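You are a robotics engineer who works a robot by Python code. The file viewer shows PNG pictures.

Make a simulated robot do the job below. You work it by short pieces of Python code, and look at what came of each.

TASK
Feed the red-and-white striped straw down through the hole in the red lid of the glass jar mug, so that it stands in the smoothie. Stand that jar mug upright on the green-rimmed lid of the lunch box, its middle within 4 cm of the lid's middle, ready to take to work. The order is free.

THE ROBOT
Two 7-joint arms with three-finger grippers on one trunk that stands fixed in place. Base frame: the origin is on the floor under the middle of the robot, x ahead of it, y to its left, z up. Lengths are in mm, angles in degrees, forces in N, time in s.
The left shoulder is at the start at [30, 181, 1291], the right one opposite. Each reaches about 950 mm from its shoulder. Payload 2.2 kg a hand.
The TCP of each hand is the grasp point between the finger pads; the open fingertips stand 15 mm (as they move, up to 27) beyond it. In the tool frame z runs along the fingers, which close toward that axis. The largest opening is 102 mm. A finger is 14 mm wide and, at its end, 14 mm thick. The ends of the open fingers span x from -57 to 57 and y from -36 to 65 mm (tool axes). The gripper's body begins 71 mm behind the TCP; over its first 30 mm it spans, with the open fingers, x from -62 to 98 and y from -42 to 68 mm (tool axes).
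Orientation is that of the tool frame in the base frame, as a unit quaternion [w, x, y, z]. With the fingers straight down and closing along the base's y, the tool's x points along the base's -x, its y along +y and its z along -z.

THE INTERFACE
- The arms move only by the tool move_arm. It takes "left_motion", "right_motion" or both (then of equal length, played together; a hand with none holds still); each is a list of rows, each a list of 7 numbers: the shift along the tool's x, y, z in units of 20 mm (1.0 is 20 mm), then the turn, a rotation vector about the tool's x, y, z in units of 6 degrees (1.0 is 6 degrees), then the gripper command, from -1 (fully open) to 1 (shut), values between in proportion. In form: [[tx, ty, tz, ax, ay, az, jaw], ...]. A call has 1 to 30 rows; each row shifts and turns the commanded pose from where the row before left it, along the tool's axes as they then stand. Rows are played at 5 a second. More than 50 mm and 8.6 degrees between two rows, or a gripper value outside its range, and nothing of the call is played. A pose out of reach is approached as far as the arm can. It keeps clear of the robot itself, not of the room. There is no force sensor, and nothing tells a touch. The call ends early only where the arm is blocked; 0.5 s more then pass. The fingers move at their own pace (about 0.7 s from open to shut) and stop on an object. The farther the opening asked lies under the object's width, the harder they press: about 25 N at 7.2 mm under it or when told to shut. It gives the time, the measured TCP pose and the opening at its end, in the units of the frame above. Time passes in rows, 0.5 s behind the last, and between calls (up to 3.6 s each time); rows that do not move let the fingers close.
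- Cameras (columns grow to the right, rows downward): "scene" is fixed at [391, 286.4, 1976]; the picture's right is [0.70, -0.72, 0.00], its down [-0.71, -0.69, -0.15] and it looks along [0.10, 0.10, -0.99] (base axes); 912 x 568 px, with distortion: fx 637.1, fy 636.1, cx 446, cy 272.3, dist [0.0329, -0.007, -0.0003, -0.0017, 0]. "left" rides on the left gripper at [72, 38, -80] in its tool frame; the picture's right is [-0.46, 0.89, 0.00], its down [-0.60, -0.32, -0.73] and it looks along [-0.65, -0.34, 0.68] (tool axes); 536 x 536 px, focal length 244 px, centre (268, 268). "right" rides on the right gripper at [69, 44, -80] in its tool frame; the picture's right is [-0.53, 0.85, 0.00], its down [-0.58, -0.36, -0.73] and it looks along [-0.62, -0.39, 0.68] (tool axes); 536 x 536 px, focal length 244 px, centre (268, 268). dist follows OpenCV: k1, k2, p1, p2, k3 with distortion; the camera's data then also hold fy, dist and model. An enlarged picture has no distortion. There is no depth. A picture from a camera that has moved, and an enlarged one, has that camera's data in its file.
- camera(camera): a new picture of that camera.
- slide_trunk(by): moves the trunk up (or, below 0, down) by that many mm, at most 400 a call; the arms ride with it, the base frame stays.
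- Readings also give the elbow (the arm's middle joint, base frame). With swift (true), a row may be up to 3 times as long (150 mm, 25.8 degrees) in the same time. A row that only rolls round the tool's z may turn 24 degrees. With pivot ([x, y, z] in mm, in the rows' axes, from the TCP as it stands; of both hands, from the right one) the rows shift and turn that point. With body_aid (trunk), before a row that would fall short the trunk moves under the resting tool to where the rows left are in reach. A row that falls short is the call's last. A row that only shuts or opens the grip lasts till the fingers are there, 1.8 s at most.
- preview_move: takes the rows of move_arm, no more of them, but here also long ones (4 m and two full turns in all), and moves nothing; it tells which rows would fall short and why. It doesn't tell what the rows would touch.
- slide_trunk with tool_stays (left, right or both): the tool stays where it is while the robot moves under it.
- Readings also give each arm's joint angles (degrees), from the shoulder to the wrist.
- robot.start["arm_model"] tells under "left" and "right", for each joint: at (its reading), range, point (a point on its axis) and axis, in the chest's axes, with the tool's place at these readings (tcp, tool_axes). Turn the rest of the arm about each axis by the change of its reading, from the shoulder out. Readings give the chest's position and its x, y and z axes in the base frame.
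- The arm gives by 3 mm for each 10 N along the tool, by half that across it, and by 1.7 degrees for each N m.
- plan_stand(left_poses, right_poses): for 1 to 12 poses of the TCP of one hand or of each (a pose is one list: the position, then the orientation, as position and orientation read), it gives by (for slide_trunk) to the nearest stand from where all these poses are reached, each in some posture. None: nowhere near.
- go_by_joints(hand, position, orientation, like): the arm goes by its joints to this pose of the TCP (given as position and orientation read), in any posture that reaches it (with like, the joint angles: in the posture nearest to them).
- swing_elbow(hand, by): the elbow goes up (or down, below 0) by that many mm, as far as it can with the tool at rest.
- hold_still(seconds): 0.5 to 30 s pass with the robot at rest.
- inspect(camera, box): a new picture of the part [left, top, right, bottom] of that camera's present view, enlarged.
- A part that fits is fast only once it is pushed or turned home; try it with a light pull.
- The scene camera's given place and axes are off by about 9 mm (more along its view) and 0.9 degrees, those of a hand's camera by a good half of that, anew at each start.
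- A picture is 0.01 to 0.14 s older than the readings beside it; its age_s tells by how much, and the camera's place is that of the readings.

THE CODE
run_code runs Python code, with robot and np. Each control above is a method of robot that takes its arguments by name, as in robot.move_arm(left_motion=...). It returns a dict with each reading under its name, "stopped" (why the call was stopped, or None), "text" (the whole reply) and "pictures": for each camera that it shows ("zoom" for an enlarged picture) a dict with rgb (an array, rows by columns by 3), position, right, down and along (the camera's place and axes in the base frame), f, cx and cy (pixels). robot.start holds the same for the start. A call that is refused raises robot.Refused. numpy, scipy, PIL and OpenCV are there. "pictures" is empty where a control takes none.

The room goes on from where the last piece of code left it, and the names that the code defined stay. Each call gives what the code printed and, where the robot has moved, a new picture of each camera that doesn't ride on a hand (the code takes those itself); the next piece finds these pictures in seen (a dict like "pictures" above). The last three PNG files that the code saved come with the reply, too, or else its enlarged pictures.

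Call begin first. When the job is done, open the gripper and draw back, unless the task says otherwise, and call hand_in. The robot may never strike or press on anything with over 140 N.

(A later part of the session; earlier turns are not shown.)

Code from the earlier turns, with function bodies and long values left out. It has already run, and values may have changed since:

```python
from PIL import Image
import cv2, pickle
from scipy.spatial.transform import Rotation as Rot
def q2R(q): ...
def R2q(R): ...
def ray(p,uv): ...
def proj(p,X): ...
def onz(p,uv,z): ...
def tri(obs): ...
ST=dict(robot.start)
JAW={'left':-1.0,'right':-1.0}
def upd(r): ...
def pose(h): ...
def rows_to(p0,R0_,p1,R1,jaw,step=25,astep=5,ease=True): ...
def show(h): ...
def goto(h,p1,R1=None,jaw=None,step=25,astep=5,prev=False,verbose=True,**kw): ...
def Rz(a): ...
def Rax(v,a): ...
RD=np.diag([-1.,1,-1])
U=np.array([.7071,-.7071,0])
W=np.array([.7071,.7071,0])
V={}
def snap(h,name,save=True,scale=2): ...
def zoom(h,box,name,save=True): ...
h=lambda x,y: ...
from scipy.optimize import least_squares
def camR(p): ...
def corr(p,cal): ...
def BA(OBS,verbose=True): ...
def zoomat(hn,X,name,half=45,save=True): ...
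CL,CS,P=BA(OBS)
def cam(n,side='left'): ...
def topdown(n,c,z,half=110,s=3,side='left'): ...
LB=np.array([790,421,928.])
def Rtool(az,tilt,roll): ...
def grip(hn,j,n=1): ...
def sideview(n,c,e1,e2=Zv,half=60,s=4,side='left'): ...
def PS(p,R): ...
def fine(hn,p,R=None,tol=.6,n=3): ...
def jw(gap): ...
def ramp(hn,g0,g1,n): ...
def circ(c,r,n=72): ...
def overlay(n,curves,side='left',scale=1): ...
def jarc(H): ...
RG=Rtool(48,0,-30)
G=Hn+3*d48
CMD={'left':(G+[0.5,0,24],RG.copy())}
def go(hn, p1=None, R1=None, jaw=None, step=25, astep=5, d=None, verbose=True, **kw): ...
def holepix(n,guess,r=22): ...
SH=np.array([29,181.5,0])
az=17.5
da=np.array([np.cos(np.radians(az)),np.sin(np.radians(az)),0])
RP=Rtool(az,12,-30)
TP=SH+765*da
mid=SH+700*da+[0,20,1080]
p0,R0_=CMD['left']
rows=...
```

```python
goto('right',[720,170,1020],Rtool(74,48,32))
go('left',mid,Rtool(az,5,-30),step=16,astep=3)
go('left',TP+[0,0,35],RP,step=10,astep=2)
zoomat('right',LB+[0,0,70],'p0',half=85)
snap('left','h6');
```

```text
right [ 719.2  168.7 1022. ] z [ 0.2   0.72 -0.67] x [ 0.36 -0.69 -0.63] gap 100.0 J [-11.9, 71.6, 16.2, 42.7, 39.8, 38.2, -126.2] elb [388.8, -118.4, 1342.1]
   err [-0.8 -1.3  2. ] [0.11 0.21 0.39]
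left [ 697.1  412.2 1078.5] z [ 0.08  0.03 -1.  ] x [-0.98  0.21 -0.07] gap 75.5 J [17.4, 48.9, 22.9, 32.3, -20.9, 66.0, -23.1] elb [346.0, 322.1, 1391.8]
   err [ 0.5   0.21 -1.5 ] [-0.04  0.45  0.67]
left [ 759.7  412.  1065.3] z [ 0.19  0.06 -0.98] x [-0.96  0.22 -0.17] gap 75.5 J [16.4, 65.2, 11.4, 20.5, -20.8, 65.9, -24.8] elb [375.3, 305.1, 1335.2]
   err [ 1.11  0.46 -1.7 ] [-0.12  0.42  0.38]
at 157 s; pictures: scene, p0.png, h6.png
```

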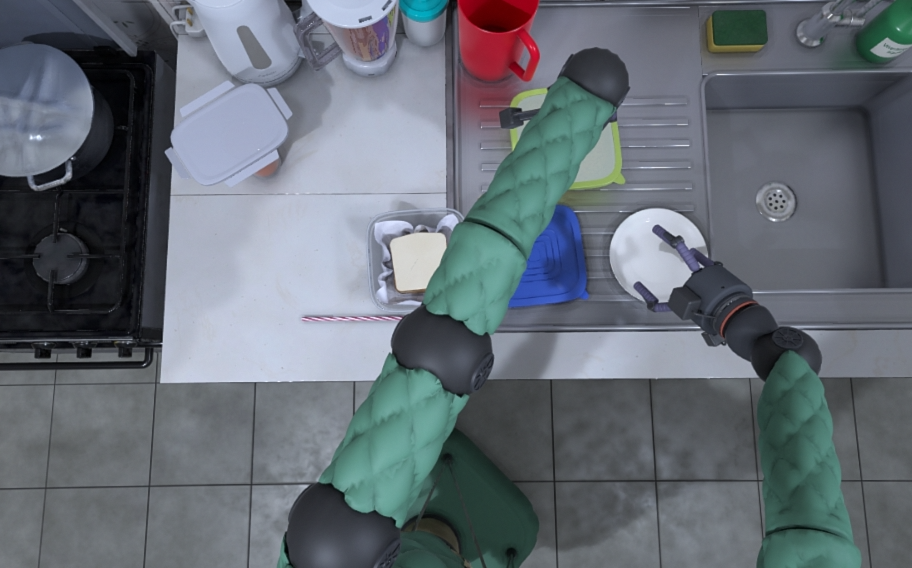

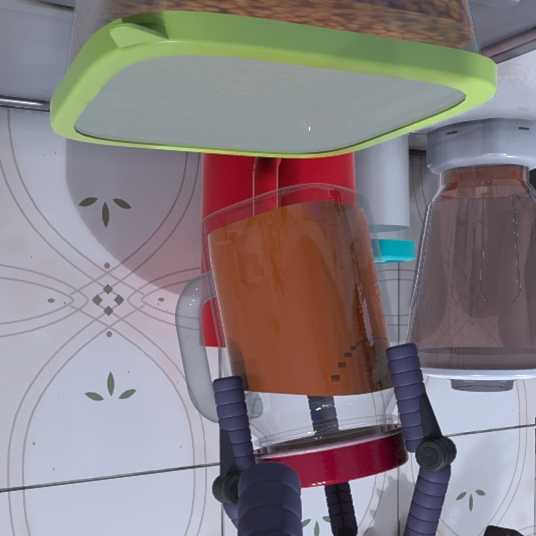

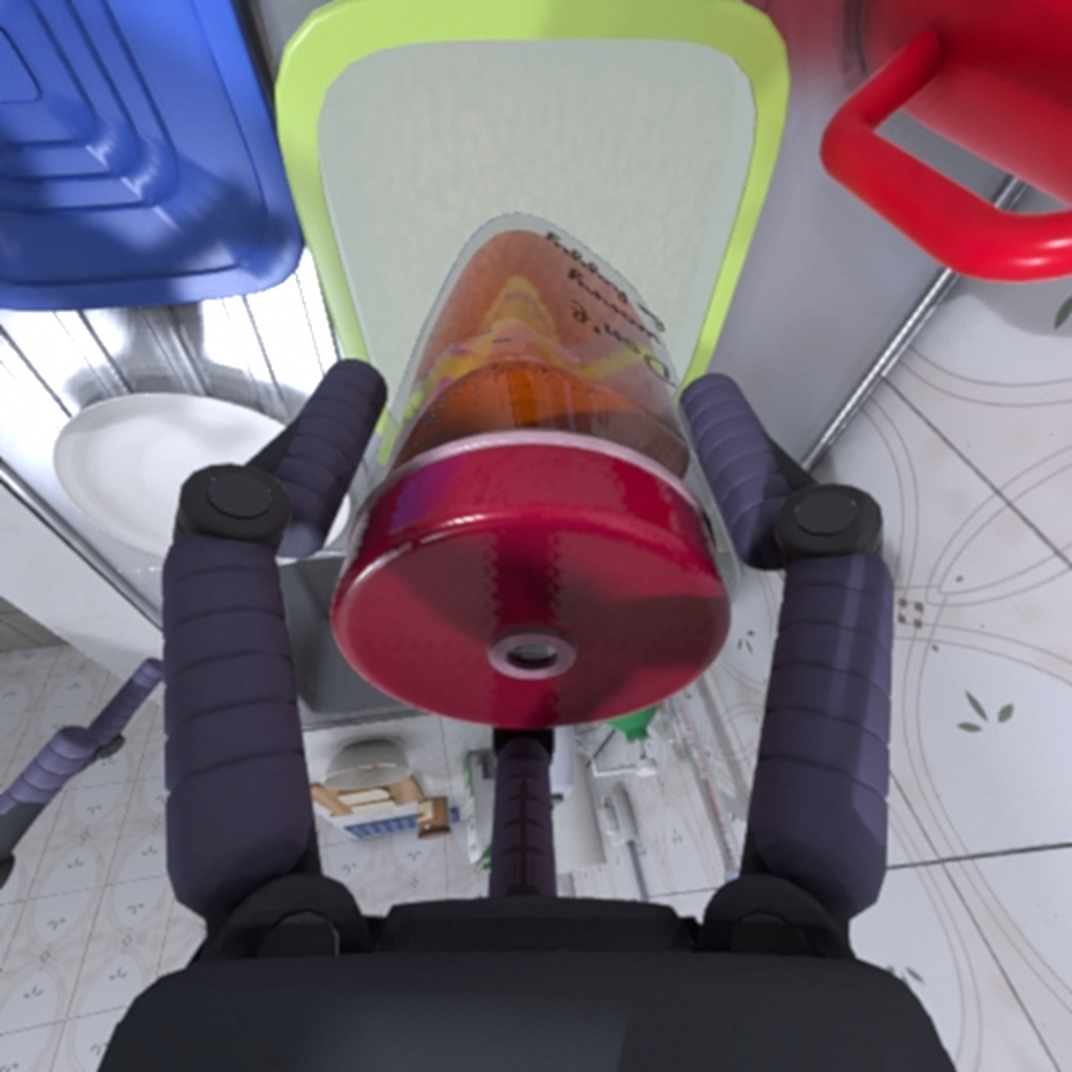

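```python
RP=Rtool(az,11,-30);TP=SH+766*da;TP[2]=1032
go('left',TP+[0,0,10],RP,step=6,astep=1)
for k in range(3):
    go('left',d=[0,0,-2.5])
zoomat('right',LB+[0,0,55],'p1',half=80)
snap('left','h7');
```

```text
left [ 758.9  412.4 1041.5] z [ 0.18  0.05 -0.98] x [-0.96  0.21 -0.16] gap 75.5 J [17.1, 68.9, 9.6, 19.3, -20.5, 65.6, -25.3] elb [378.6, 306.7, 1313.5]
   err [-0.65  0.56 -0.5 ] [-0.21  0.09  0.38]
left [ 760.4  413.3 1037.5] z [ 0.18  0.05 -0.98] x [-0.96  0.21 -0.16] gap 75.5 J [17.1, 69.6, 9.2, 19.1, -20.5, 65.6, -25.4] elb [379.6, 304.8, 1312.9]
   err [ 0.85  1.46 -2.  ] [-0.21  0.09  0.38]
left [ 760.3  411.5 1036.3] z [ 0.18  0.05 -0.98] x [-0.96  0.21 -0.16] gap 75.5 J [17.2, 69.7, 9.3, 19.1, -20.5, 65.4, -25.4] elb [381.4, 301.8, 1312.9]
   err [ 0.75 -0.34 -0.7 ] [-0.21  0.09  0.38]
left [ 761.7  410.8 1033.7] z [ 0.18  0.05 -0.98] x [-0.96  0.21 -0.16] gap 75.5 J [17.2, 70.6, 8.6, 18.6, -20.4, 65.6, -25.5] elb [378.9, 305.5, 1308.7]
   err [ 2.15 -1.04 -0.8 ] [-0.21  0.09  0.38]
at 161 s; pictures: scene, p1.png, h7.png
```

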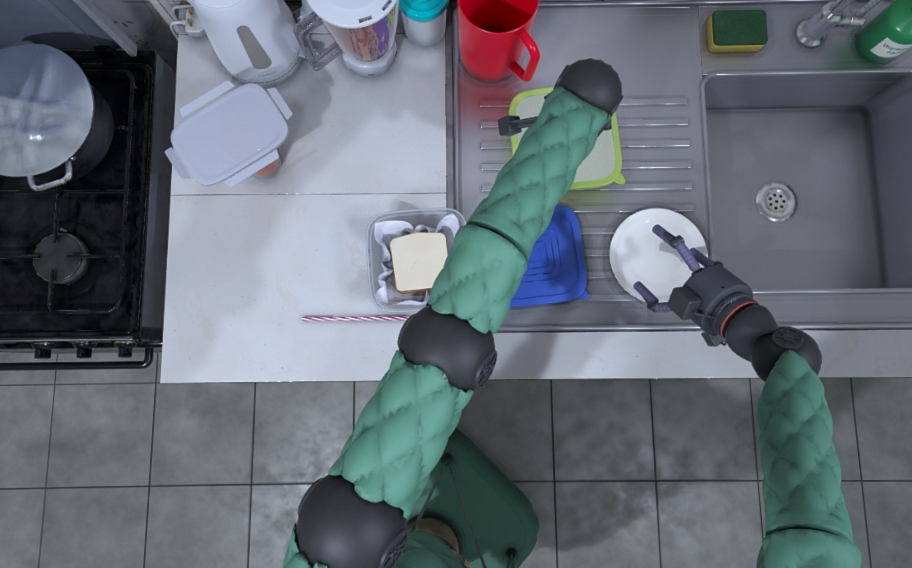

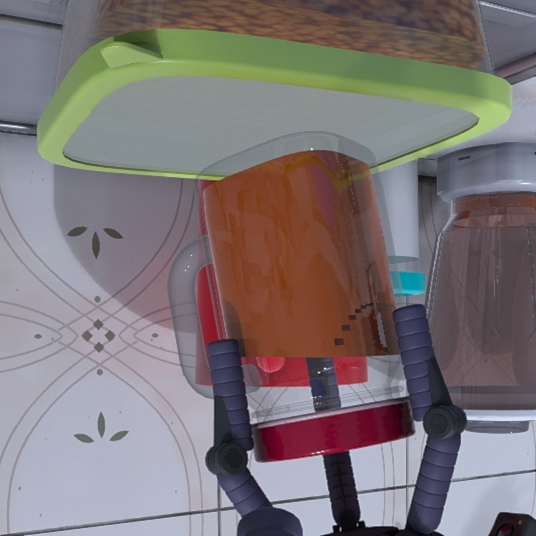

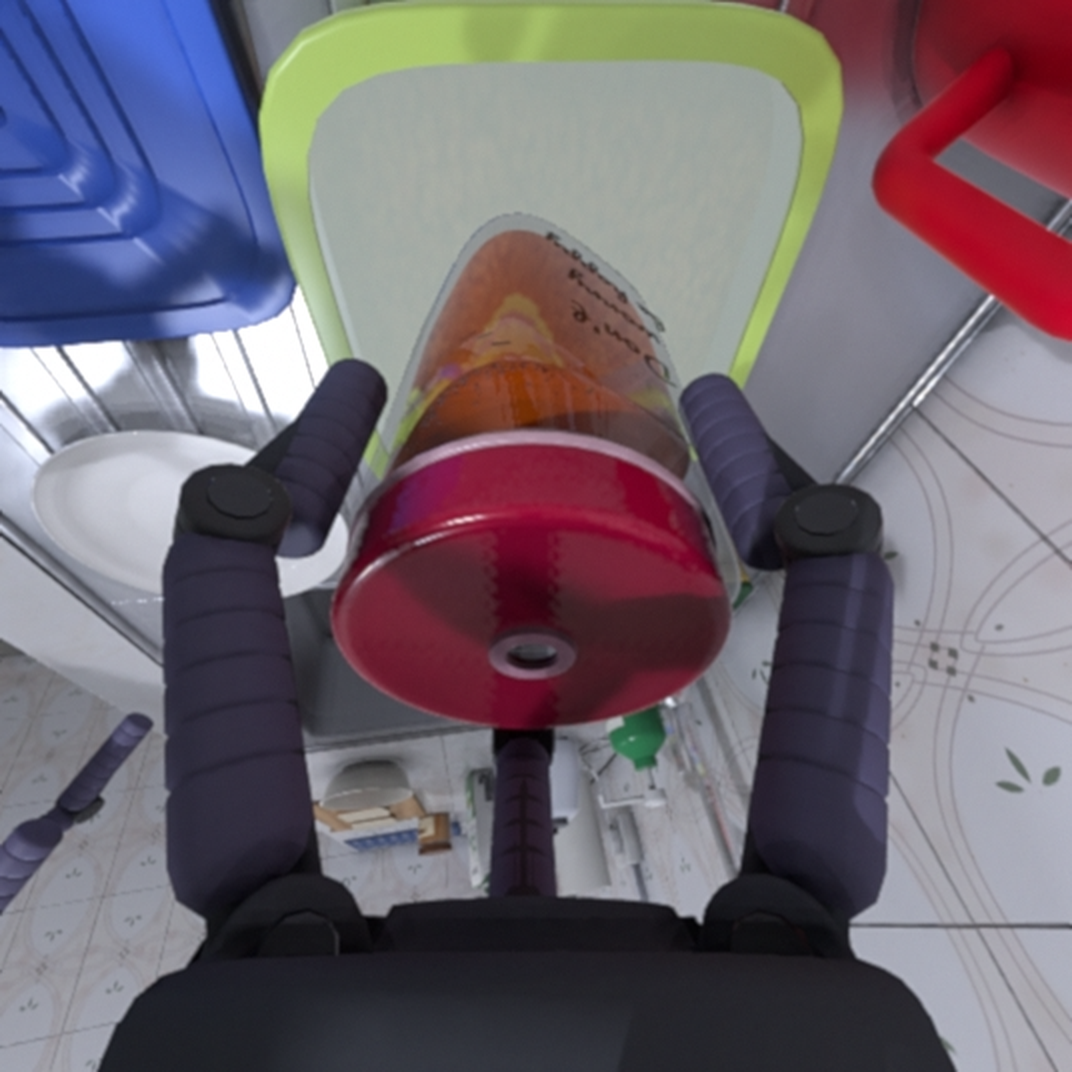

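```python
BOX=[220,160,340,280]
def track(a,b,box,m=25):
    x0,y0,x1,y1=box;A_=a[y0:y1,x0:x1].astype(np.float32);B=b[max(0,y0-m):y1+m,max(0,x0-m):x1+m].astype(np.float32)
    s=cv2.matchTemplate(B,A_,cv2.TM_CCOEFF_NORMED);_,mx,_,(i,j)=cv2.minMaxLoc(s)
    def sub(l,c,r): return .5*(l-r)/(l-2*c+r)
    di=sub(*s[j,i-1:i+2]) if 0<i<s.shape[1]-1 else 0;dj=sub(*s[j-1:j+2,i]) if 0<j<s.shape[0]-1 else 0
    return np.array([i+di-(x0-max(0,x0-m)),j+dj-(y0-max(0,y0-m))]),mx
def rz(n): return zoomat('right',LB+[0,0,55],n,half=80,save=False)
a=V['p1']['rgb']
def rel(n):
    b=V[n]['rgb'];lb=track(a,b,(40,30,200,110))[0];lid=track(a,b,(260,405,400,465))[0];bot=track(a,b,(270,135,370,175))[0]
    print(n,'box',lb,'jar lid mm',(lid-lb)*370/V[n]['f'],'jar bottom mm',(bot-lb)*350/V[n]['f'])
for k in range(3):
    go('left',d=[0,0,-1.5]);rz('p2_%d'%k);rel('p2_%d'%k)
Image.fromarray(V['p2_2']['rgb']).save('p2.png')
```

```text
left [ 760.8  412.8 1032. ] z [ 0.18  0.05 -0.98] x [-0.96  0.21 -0.16] gap 75.5 J [17.3, 70.9, 8.5, 18.6, -20.4, 65.5, -25.5] elb [378.0, 304.1, 1306.3]
   err [ 1.25  0.96 -1.  ] [-0.21  0.09  0.38]
p2_0 box [-0.06 -0.14] jar lid mm [-0.36 -1.39] jar bottom mm [-0.18 -1.4 ]
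left [ 761.5  413.  1030.2] z [ 0.18  0.05 -0.98] x [-0.96  0.21 -0.16] gap 75.5 J [17.3, 71.2, 8.3, 18.5, -20.4, 65.5, -25.5] elb [382.6, 303.0, 1306.2]
   err [ 1.95  1.16 -1.3 ] [-0.21  0.09  0.38]
p2_1 box [-0.02 -0.07] jar lid mm [-0.41 -3.08] jar bottom mm [-0.69 -2.99]
left [ 760.5  412.6 1028.2] z [ 0.18  0.05 -0.98] x [-0.96  0.21 -0.16] gap 75.5 J [17.4, 71.0, 8.5, 18.6, -20.4, 65.2, -25.5] elb [380.0, 303.1, 1303.4]
   err [ 0.95  0.76 -1.8 ] [-0.21  0.09  0.38]
p2_2 box [-0.16 -0.24] jar lid mm [ 0.27 -4.69] jar bottom mm [-0.14 -4.52]
at 163 s; pictures: scene, p2.png
```

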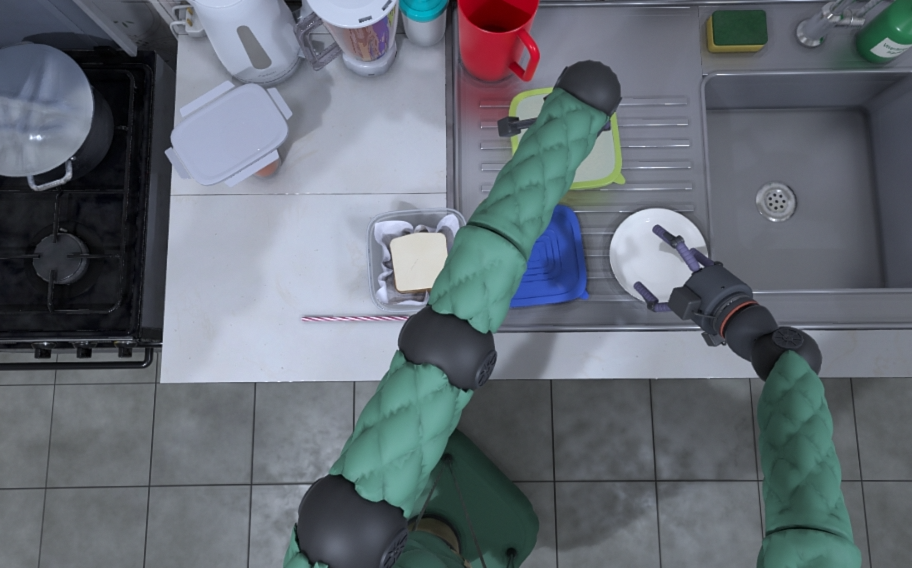

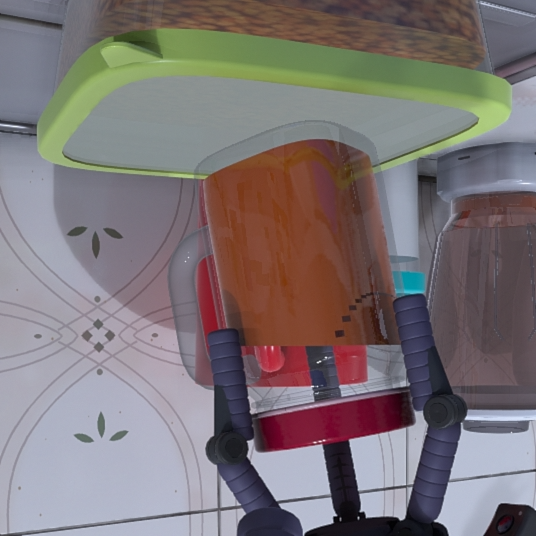

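```python
def rel(n):
    b=V[n]['rgb'];lb=track(a,b,(40,30,200,110),35)[0];lid=track(a,b,(260,405,400,465),45)[0];bot=track(a,b,(270,135,370,175),45)[0]
    r_=(lid-lb)*370/V[n]['f'],(bot-lb)*350/V[n]['f'];print(n,'box',lb,'jar lid mm',r_[0],'jar bottom mm',r_[1]);return r_
last=-4.6
for k in range(3,7):
    go('left',d=[0,0,-1.5]);rz('p2_%d'%k);r_=rel('p2_%d'%k);now=(r_[0][1]+r_[1][1])/2
    if last-now<0.7: print('touch');break
    last=now
Image.fromarray(V['p2_%d'%k]['rgb']).save('p2.png')
```

```text
left [ 760.5  412.6 1028.2] z [ 0.18  0.05 -0.98] x [-0.96  0.21 -0.16] gap 75.5 J [17.4, 71.1, 8.5, 18.6, -20.4, 65.2, -25.5] elb [380.0, 303.1, 1303.4]
   err [ 0.95  0.76 -0.3 ] [-0.21  0.09  0.38]
p2_3 box [-0.25 -0.38] jar lid mm [ 0.21 -4.71] jar bottom mm [-0.13 -4.51]
touch
at 164 s; pictures: scene, p2.png
```

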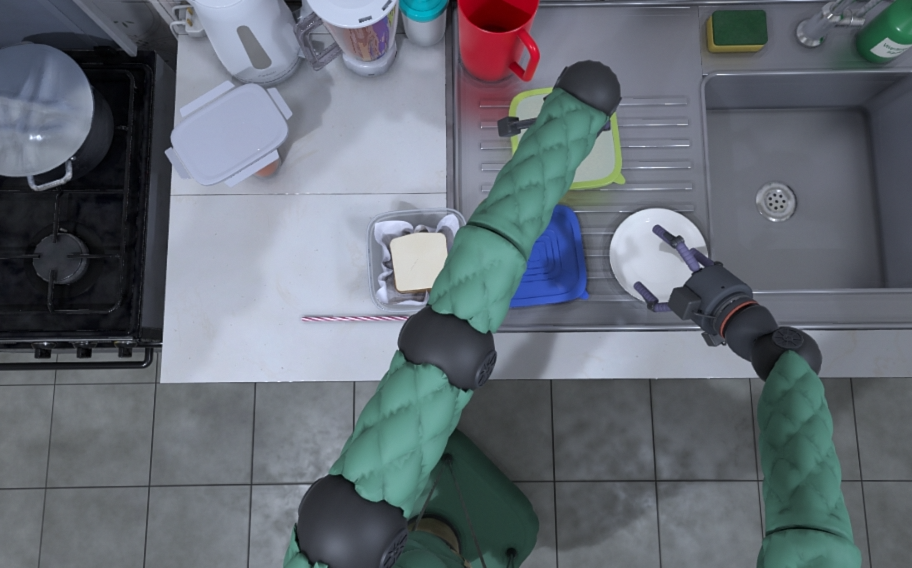

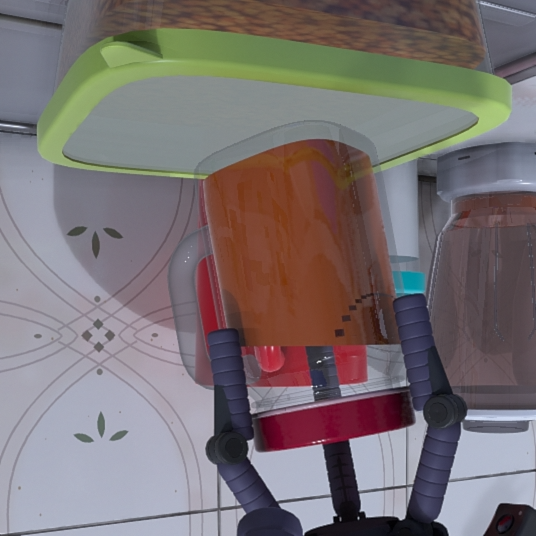

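```python
go('left',d=[0,0,-1.0]);rz('p3');r_=rel('p3')
def steps(hn,gs,rep=2):
    rows=[[0,0,0,0,0,0,float(jw(g))] for g in gs for _ in range(rep)]
    r=upd(robot.move_arm(**{hn+'_motion':rows}));JAW[hn]=rows[-1][-1];show(hn);return r
if r_[0][1]>-5.3:
    steps('left',[70,74,77.2,80.4,83.6,86.8])
    zoomat('right',LB+[0,0,55],'p4',half=80)
    snap('left','h8')
```

```text
left [ 760.5  412.5 1028.2] z [ 0.18  0.05 -0.98] x [-0.96  0.21 -0.16] gap 75.5 J [17.4, 71.3, 8.3, 18.5, -20.5, 65.3, -25.5] elb [380.0, 302.0, 1303.7]
   err [0.95 0.66 0.7 ] [-0.21  0.09  0.38]
p3 box [-0.77 -0.25] jar lid mm [ 0.25 -4.79] jar bottom mm [-0.14 -4.55]
left [ 760.3  413.5 1026.5] z [ 0.18  0.06 -0.98] x [-0.96  0.21 -0.16] gap 88.5 J [17.5, 72.7, 6.8, 17.9, -20.4, 66.0, -25.8] elb [384.3, 302.6, 1297.8]
at 167 s; pictures: scene, p4.png, h8.png
```

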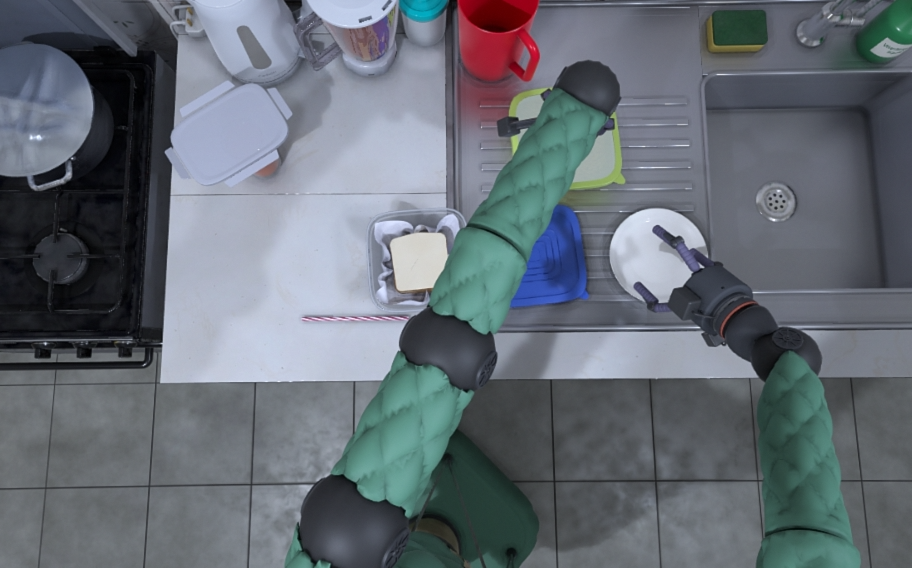

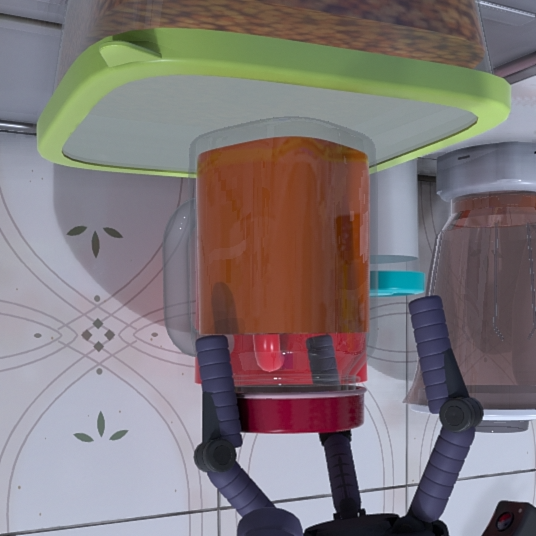

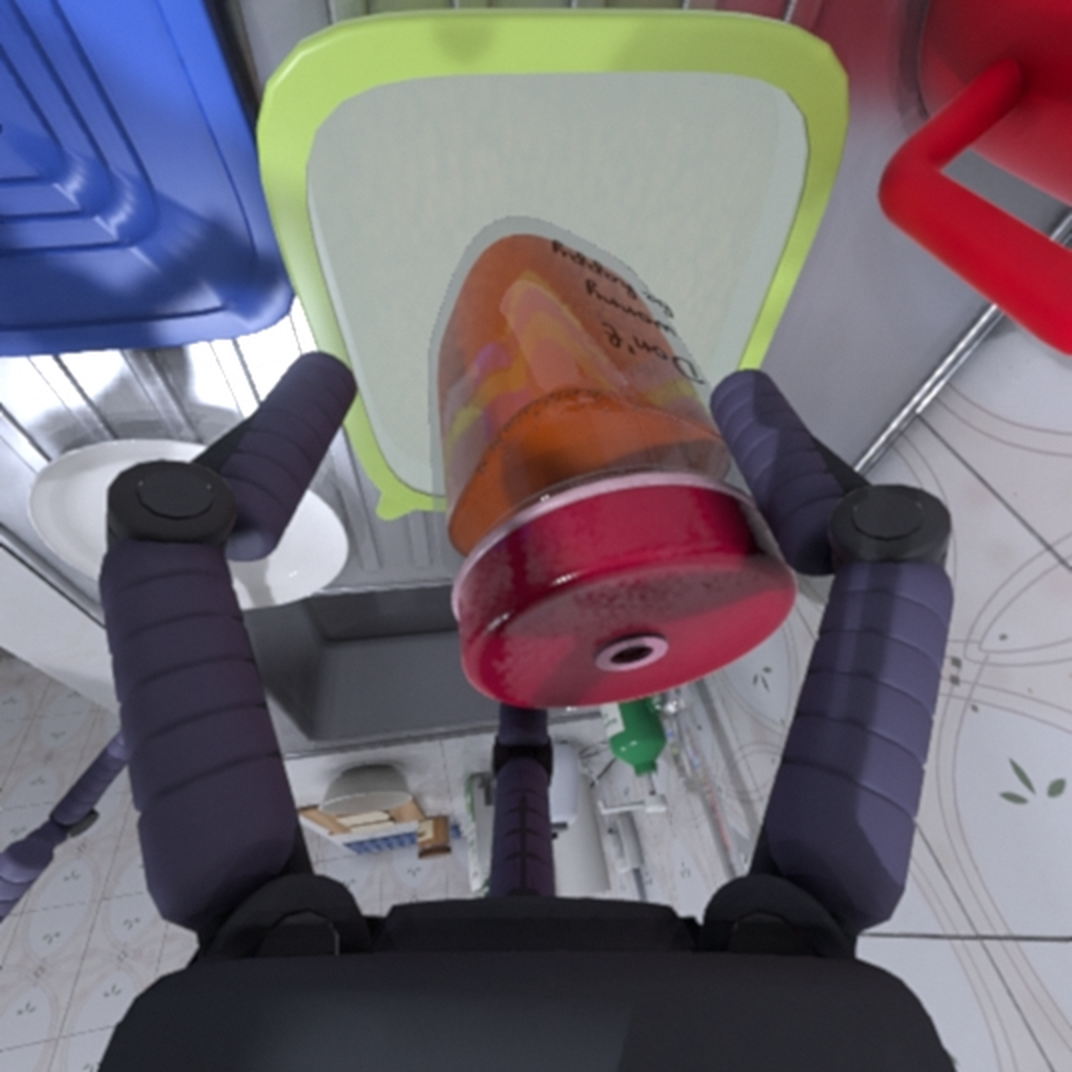

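```python
steps('left',[93,98,102],rep=1)
go('left',d=-RP[:,2]*45+[0,0,5],step=8)
go('left',d=-RP[:,2]*55-da*15,step=15)
snap('left','h9',False)
zoomat('left',np.array([780,417,1056]),'k1',half=60)
go('left',[560,500,1150],Rtool(20,10,-30))
zoom('scene',[480,50,650,210],'sk')
zoomat('right',LB+[0,0,65],'p5',half=80)
```

```text
left [ 759.6  413.9 1026.7] z [ 0.18  0.05 -0.98] x [-0.96  0.21 -0.16] gap 99.6 J [17.5, 72.8, 6.9, 18.0, -20.3, 66.1, -25.8] elb [381.9, 303.9, 1299.7]
left [ 752.9  409.8 1075.5] z [ 0.18  0.05 -0.98] x [-0.96  0.21 -0.16] gap 99.6 J [16.1, 62.6, 12.0, 23.3, -20.7, 66.2, -24.3] elb [373.3, 306.2, 1346.3]
   err [ 1.54  0.54 -1.17] [-0.31  0.33  0.49]
left [ 725.5  401.5 1129.7] z [ 0.18  0.06 -0.98] x [-0.96  0.21 -0.16] gap 99.6 J [14.6, 47.4, 20.0, 33.3, -21.6, 64.1, -21.7] elb [343.4, 315.1, 1413.9]
   err [-1.54 -0.09 -0.96] [-0.2   0.21  0.38]
left [ 560.   498.4 1149. ] z [ 0.16  0.05 -0.99] x [-0.97  0.18 -0.15] gap 99.6 J [27.4, 14.4, 35.0, 61.3, -20.5, 51.3, -28.5] elb [218.4, 368.6, 1511.9]
   err [ 0.  -1.6 -1. ] [-0.31  0.26  0.08]
at 177 s; pictures: scene, k1.png, sk.png, p5.png
```

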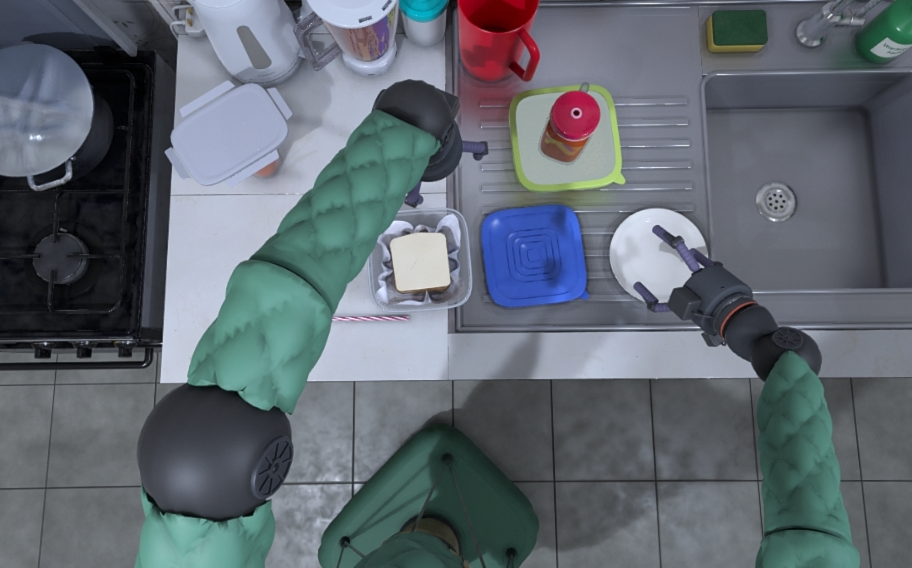

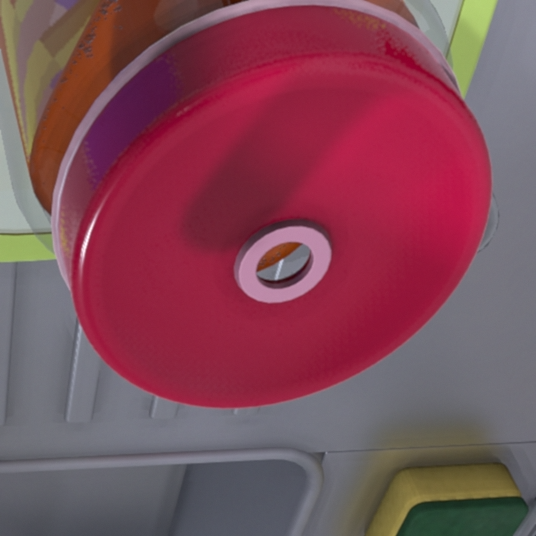

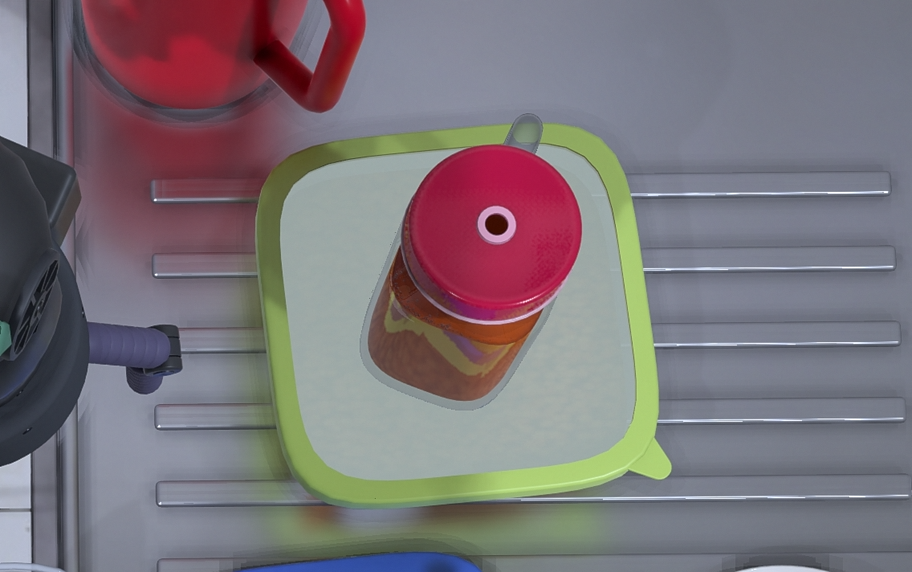

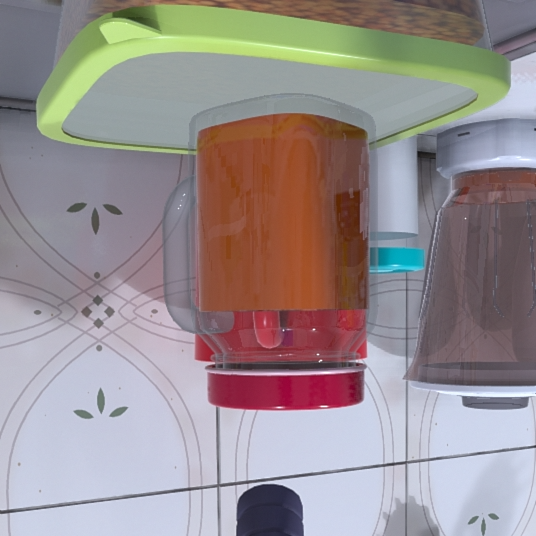

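```python
HO,e=tri([(cam('k1'),(284,264)),(cam('sk'),(496,223.5))]);print('hole',HO,e)
c=onz(cam('sk'),(459,312),924);print('lid ctr',c,'offset',np.linalg.norm((HO-c)[:2]))
sA,sB=P['sA'].copy(),P['sB'].copy();sd=(sB-sA)/np.linalg.norm(sB-sA);saz=np.degrees(np.arctan2(sd[1],sd[0]));print(saz,np.linalg.norm(sB-sA))
RS=Rz(saz+60)@RD
def ph(a): return np.array([np.cos(np.radians(a)),np.sin(np.radians(a)),0])
print(RS@ph(240),RS@ph(330))
GS=sA+27*sd-3.67*(RS@ph(330));GS[2]=886.5;print(GS)
go('left',[400,500,1100],RS)
go('left',GS+[0,0,90],RS,jaw=jw(30))
snap('left','s0')
p0,R0_=CMD['left']
def prevpath(hn,wps):
    p0,R0_=CMD[hn];rows=[]
    for p1,R1 in wps:
        rows+=rows_to(p0,R0_,np.array(p1,float),R1,JAW[hn],140,24,False);p0,R0_=np.array(p1,float),R1
    print(len(rows),robot.preview_move(**{hn+'_motion':rows})['text'])
for a_ in (0,17,35):
    d_=ph(a_)
    prevpath('left',[([450,480,1200],RS),([560,420,1250],Rtool(a_,0,-120)),([650,400,1280],Rtool(a_,90,-120)),(HO-22*d_+[0,0,175],Rtool(a_,90,-120)),(HO-22*d_+[0,0,35],Rtool(a_,90,-120))])
```

```text
hole [ 779.41  419.99 1057.8 ] [0.01 0.01]
lid ctr [792.29 421.09 924.  ] offset 12.919774914211972
-45.042762285996844 185.86138513371498
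[ 0.71 -0.71  0.  ] [-0.71 -0.71  0.  ]
[278.11 514.24 886.5 ]
left [ 400.8  498.1 1098.8] z [-0.01  0.   -1.  ] x [-0.96 -0.27  0.01] gap 99.6 J [37.3, -1.6, 44.1, 79.6, -22.0, 47.4, -8.4] elb [150.2, 368.9, 1541.0]
   err [ 0.8 -1.9 -1.2] [0.07 0.36 0.44]
left [278.1 510.7 974.9] z [-0. -0. -1.] x [-0.96 -0.27  0.  ] gap 28.2 J [54.1, -3.7, 57.7, 84.7, -26.1, 27.3, -16.8] elb [125.0, 396.7, 1496.7]
   err [-0.01 -3.54 -1.6 ] [-0.03  0.23  0.44]
15 left hand would fall short: row 12, 13, 14, 15 (row 12: joint 3, 7 at its end (1 is at the shoulder); short by 10.0 mm and 11.0 degrees; another posture of the arm reaches the last pose; with body_aid the robot looks for a place from which the rows are in reach)
14 left hand would fall short: row 12, 13, 14 (row 12: joint 3, 5 at its end (1 is at the shoulder); short by 15.0 mm and 16.0 degrees; another posture of the arm reaches the last pose; with body_aid the robot looks for a place from which the rows are in reach)
14 every row is in reach
at 182 s; pictures: scene, s0.png
```

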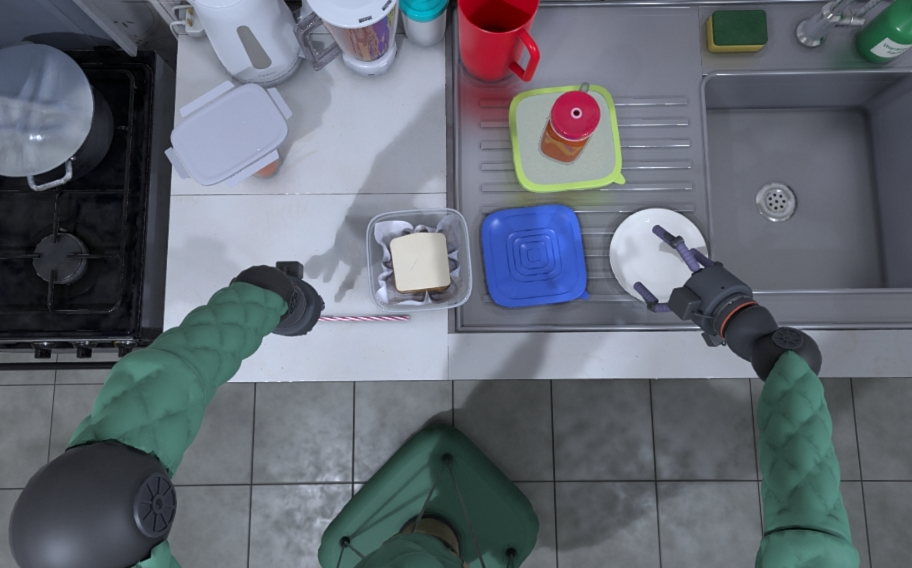

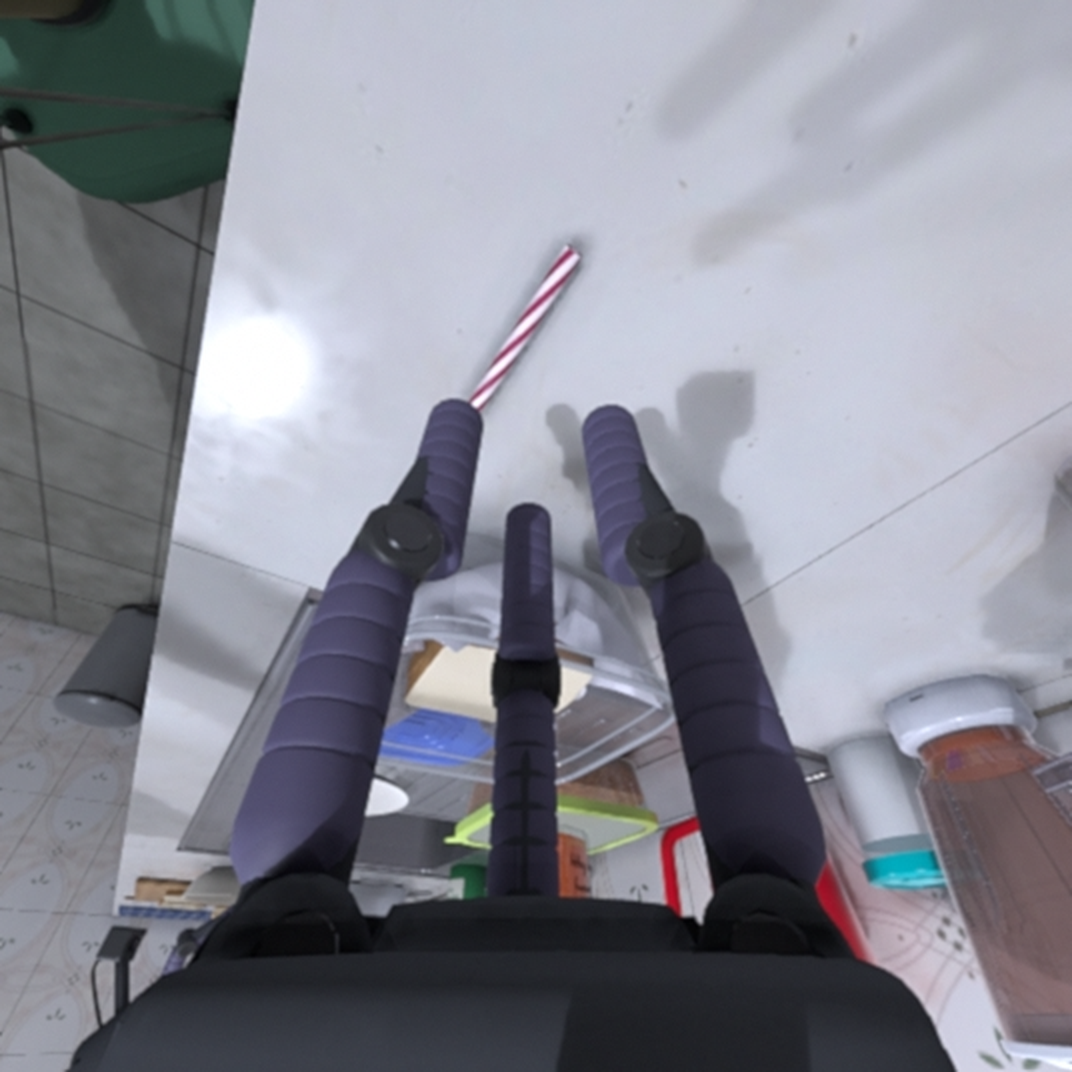

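```python
def sync(hn,dp,dr):
    p,R=CMD[hn];CMD[hn]=(p+np.array(dp),Rot.from_rotvec(np.radians(dr)).as_matrix()@R)
sync('left',[0.3,-2.7,-1.3],[0,.25,.44])
AM=robot.start['arm_model']
def fk(hn,q):
    m=AM[hn];R=np.eye(3);t=np.zeros(3);pts=[]
    for i in range(7):
        p_=np.array(m['point'][i]);pts.append(R@p_+t)
        Ri=Rax(m['axis'][i],q[i]-m['at'][i]);t=t+R@(p_-Ri@p_);R=R@Ri
    C=np.array(ST['chest axes']).T;c=np.array(ST['chest position'])
    return C@(R@np.array(m['tcp'])+t)+c,C@R@np.array(m['tool_axes']).T,np.array(pts)@C.T+c
print(fk('left',ST['left_joint angles'])[0],pose('left')[0])
def ik(hn,p,R,q0,j3=None,w=1e-3):
    rg=np.array(AM[hn]['range'],float);q0=np.clip(np.array(q0,float),rg[:,0]+.1,rg[:,1]-.1)
    def f(q):
        a_,b_,_=fk(hn,q);return np.r_[a_-p,np.degrees(Rot.from_matrix(b_@R.T).as_rotvec())*3,w*(q-q0),0 if j3 is None else .3*(q[2]-j3)]
    s=least_squares(f,q0,bounds=(rg[:,0],rg[:,1]));return s.x,np.abs(s.fun[:6]).max()
for a_ in (-10,5,17,30,45):
  for dz in (175,35):
    out=''
    for q0 in ([20,10,40,70,0,-40,-120],[20,10,40,70,-150,40,30],[20,10,40,70,150,40,60]):
        q,e=ik('left',HO-22*ph(a_)+[0,0,dz],Rtool(a_,90,-120),q0,45);out+=str(np.round(q))+' %.1f | '%e
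    print(a_,dz,out)
```

```text
[275.05 511.18 978.05] [278.1 510.7 974.9]
-10 175 [ 30.  25.  45.  53. -59. -47. -94.] 0.0 | [ 30.  25.  45.  53. -59. -47. -94.] 0.0 | [ 30.  25.  45.  53. 121.  47.  86.] 0.0 | 
-10 35 [  34.   43.   45.   43.  -58.  -54. -100.] 0.0 | [  20.   25.   88.    2. -164.   11.   20.] 76.7 | [ 34.  43.  45.  43. 122.  54.  80.] 0.0 | 
5 175 [  24.   22.   45.   63.  -28.  -45. -119.] 0.0 | [  16.   10.   95.    2. -164.   14.   24.] 39.4 | [ 24.  22.  45.  63. 152.  45.  61.] 0.0 | 
5 35 [  29.   40.   45.   53.  -30.  -54. -121.] 0.0 | [  19.   29.   89.    2. -164.   27.   26.] 54.1 | [ 29.  40.  45.  53. 150.  54.  59.] 0.0 | 
17 175 [  19.   23.   45.   65.   -4.  -49. -136.] 0.0 | [  16.   11.   95.    5. -164.   26.   26.] 17.2 | [ 21.  12.  76.  34. 164.  37.  54.] 13.8 | 
17 35 [  24.   41.   45.   56.   -9.  -58. -134.] 0.0 | [  18.   33.   87.    2. -164.   37.   28.] 30.5 | [ 25.  36.  61.  39. 164.  52.  52.] 10.2 | 
30 175 [  13.   26.   45.   63.   18.  -55. -151.] 0.0 | [  13.   26.   45.   63. -162.   55.   29.] 0.0 | [ 21.  14.  95.   2. 164.  28.  55.] 46.4 | 
30 35 [  18.   44.   45.   53.   11.  -63. -145.] 0.0 | [  17.   41.   53.   44. -164.   60.   32.] 6.7 | [ 25.  36.  85.   2. 164.  42.  54.] 42.8 | 
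45 175 [   8.   32.   45.   54.   39.  -64. -164.] 0.0 | [   8.   32.   45.   53. -141.   64.   16.] 0.0 | [ 21.  14.  95.   2. 164.  30.  55.] 90.0 | 
45 35 [  12.   50.   45.   43.   32.  -68. -156.] 0.0 | [  12.   50.   45.   43. -148.   68.   24.] 0.0 | [ 25.  39.  83.   2. 164.  45.  53.] 86.0 |
at 182 s; pictures: none, as the robot has not moved
```

```python
go('left',GS+[0,0,20],RS,step=12)
zoomat('left',sA+20*sd,'s1z',half=70)
im=topdown('s1z',GS,863.5,45,6)
for k in (330,90,210):
    c=(RS@ph(k))*(15+7);cv2.circle(im,(int(270+6*c@U),int(270-6*c@W)),42,(0,255,0))
    c=(RS@ph(k))*(7.67+7);cv2.circle(im,(int(270+6*c@U),int(270-6*c@W)),42,(0,0,255))
Image.fromarray(im).save('td.png')
```

```text
left [276.4 514.7 907. ] z [ 0.  0. -1.] x [-0.97 -0.26 -0.  ] gap 28.2 J [56.3, 5.5, 61.1, 77.6, -31.0, 21.6, -13.8] elb [145.1, 417.4, 1447.5]
   err [-1.71  0.46  0.5 ] [0.  0.  0.1]
at 184 s; pictures: scene, s1z.png, td.png
```

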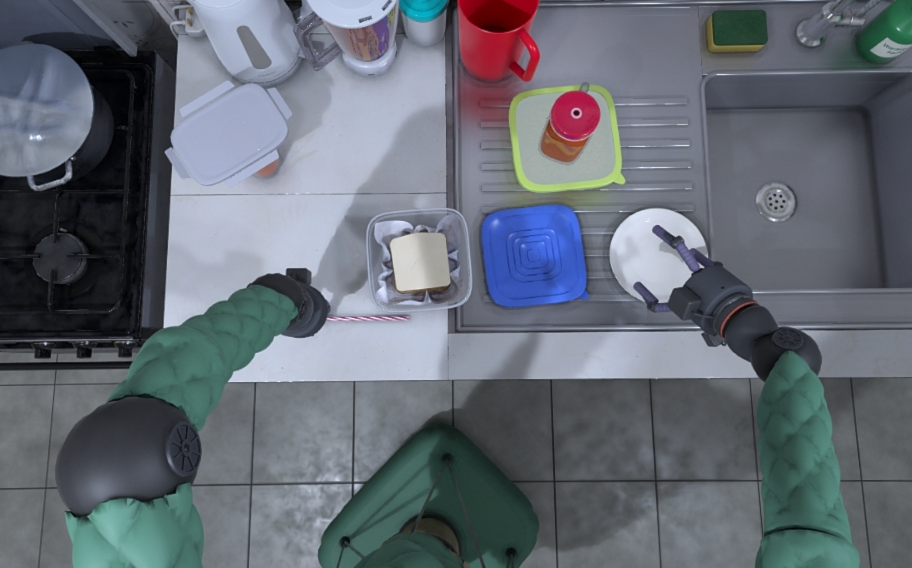

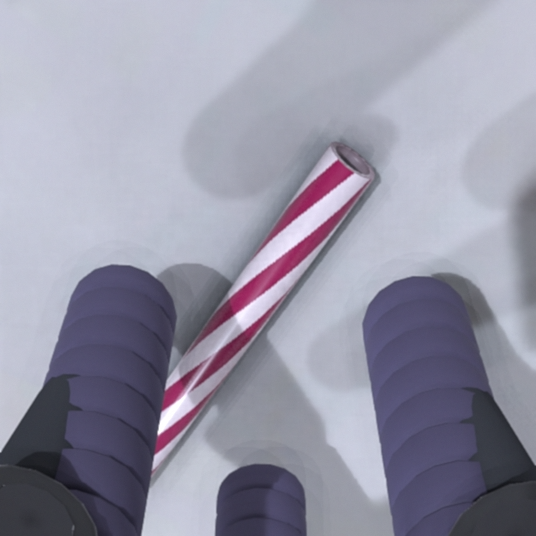

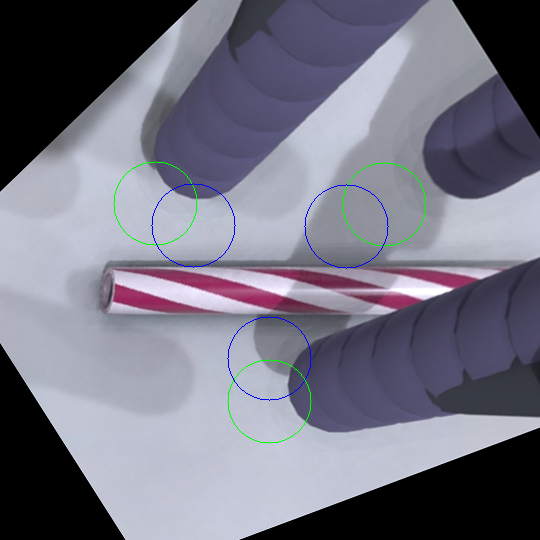

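```python
go('left',GS+[0.5,0,4.5],RS,step=5)
BX=[200,170,340,310]
a0=zoom('left',BX,'d0')['rgb']
e0=proj(cam('d0'),sA)[0];print(e0)
bx=(int(e0[0]-35),int(e0[1]-30),int(e0[0]+30),int(e0[1]+30))
print(proj(cam('d0'),sA+[0,0,1])[0]-e0,'px per mm')
last=0
for k in range(7):
    go('left',d=[0,0,-1],verbose=False)
    b=zoom('left',BX,'d1',save=False)['rgb'];s_,mx=track(a0,b,bx,50)
    print(k,CMD['left'][0][2],pose('left')[0],s_,mx)
    if abs(s_[1]-last)<1.5:print('touch');break
    last=s_[1]
Image.fromarray(b).save('d1.png')
```

```text
left [277.5 514.  892.7] z [-0.  0. -1.] x [-0.97 -0.26 -0.  ] gap 28.2 J [56.5, 7.7, 61.7, 75.6, -32.1, 20.8, -12.8] elb [148.8, 424.8, 1433.9]
   err [-1.11 -0.24  1.7 ] [ 0.11  0.01 -0.03]
[337.45  50.99]
[0.49 3.96] px per mm
0 890.0 [277.8 515.9 890.7] [-2.04  2.52] 0.9878770709037781
1 889.0 [278.2 514.6 890.2] [0.78 7.17] 0.9925500154495239
2 888.0 [278.4 515.2 889.9] [3.   7.12] 0.9886642098426819
touch
at 187 s; pictures: scene, d0.png, d1.png
```

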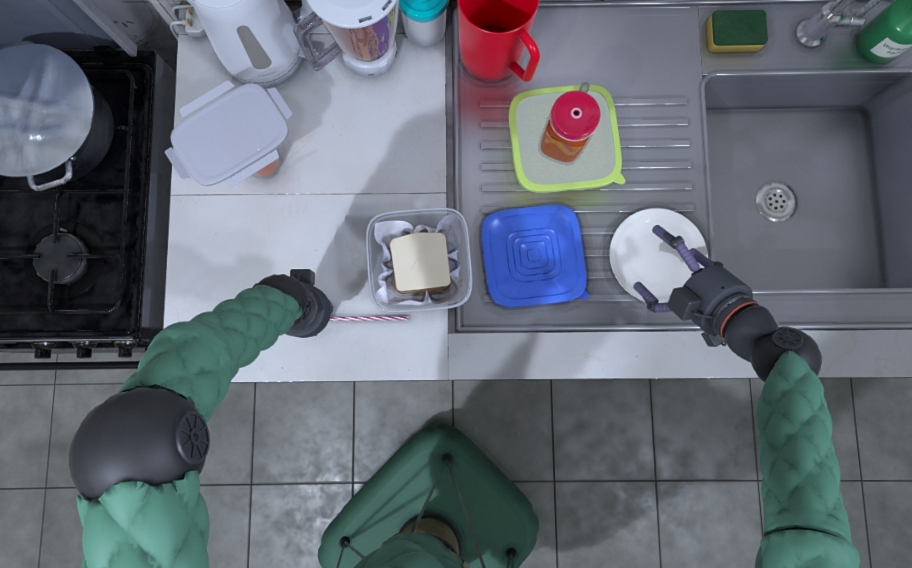

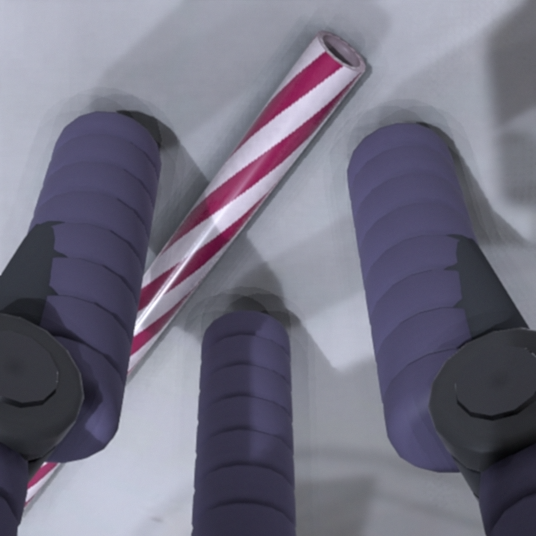

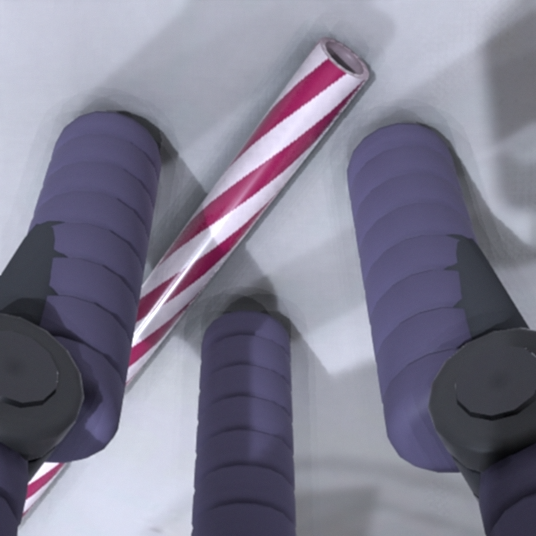

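```python
cnt=0;last=7.1
for k in range(5):
    go('left',d=[0,0,-1],verbose=False)
    b=zoom('left',BX,'d1',save=False)['rgb'];s_,mx=track(a0,b,bx,50)
    print(k,CMD['left'][0][2],pose('left')[0],s_,mx)
    cnt=cnt+1 if abs(s_[1]-last)<1.5 else 0
    if cnt>=1 and (k==0 or pose('left')[0][2]<888.5):print('touch');break
    last=s_[1]
Image.fromarray(b).save('d1.png')
```

```text
0 887.0 [279.6 514.1 887.9] [ 5.63 12.37] 0.9780498147010803
1 886.0 [277.8 514.  886.9] [ 7.83 18.45] 0.9733136296272278
2 885.0 [277.8 514.  886.9] [ 7.73 18.42] 0.9731689095497131
touch
at 188 s; pictures: scene, d1.png
```

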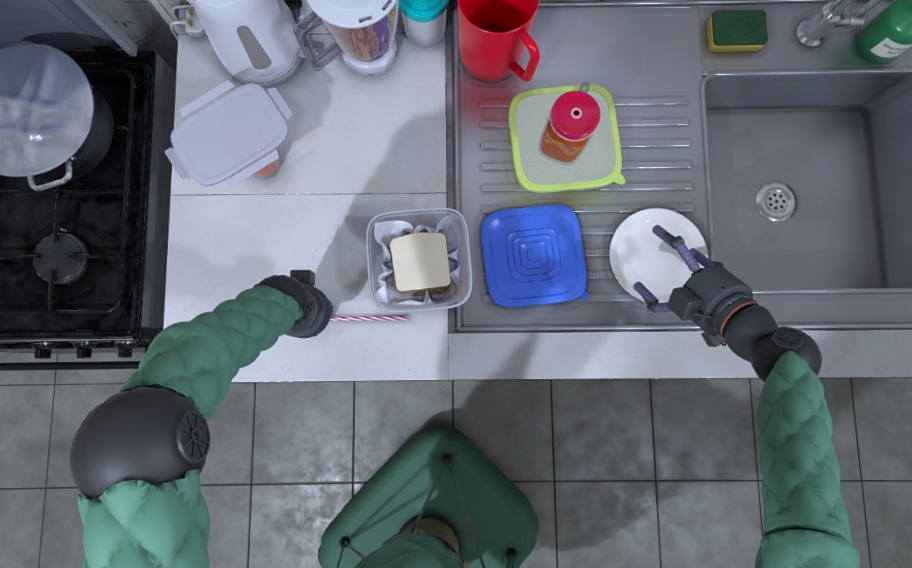

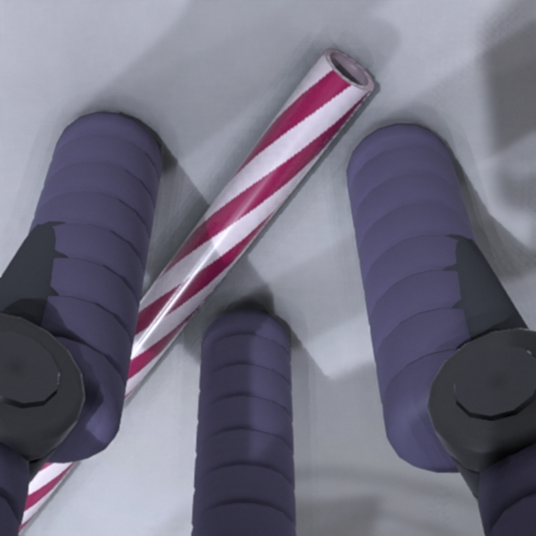

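```python
steps('left',[26,22,18.5],rep=2)
zoom('left',BX,'d2')
steps('left',[15,11.5],rep=2)
zoom('left',BX,'d3');
```

```text
left [277.6 514.2 886.7] z [-0. -0. -1.] x [-0.97 -0.26  0.  ] gap 16.2 J [56.6, 8.7, 61.6, 75.0, -32.2, 20.7, -13.0] elb [150.6, 425.1, 1429.9]
left [279.3 514.  887.2] z [-0. -0. -1.] x [-0.97 -0.25  0.  ] gap 11.3 J [56.6, 8.7, 61.7, 75.0, -32.3, 20.5, -12.9] elb [148.2, 422.2, 1433.9]
at 193 s; pictures: scene, d2.png, d3.png
```

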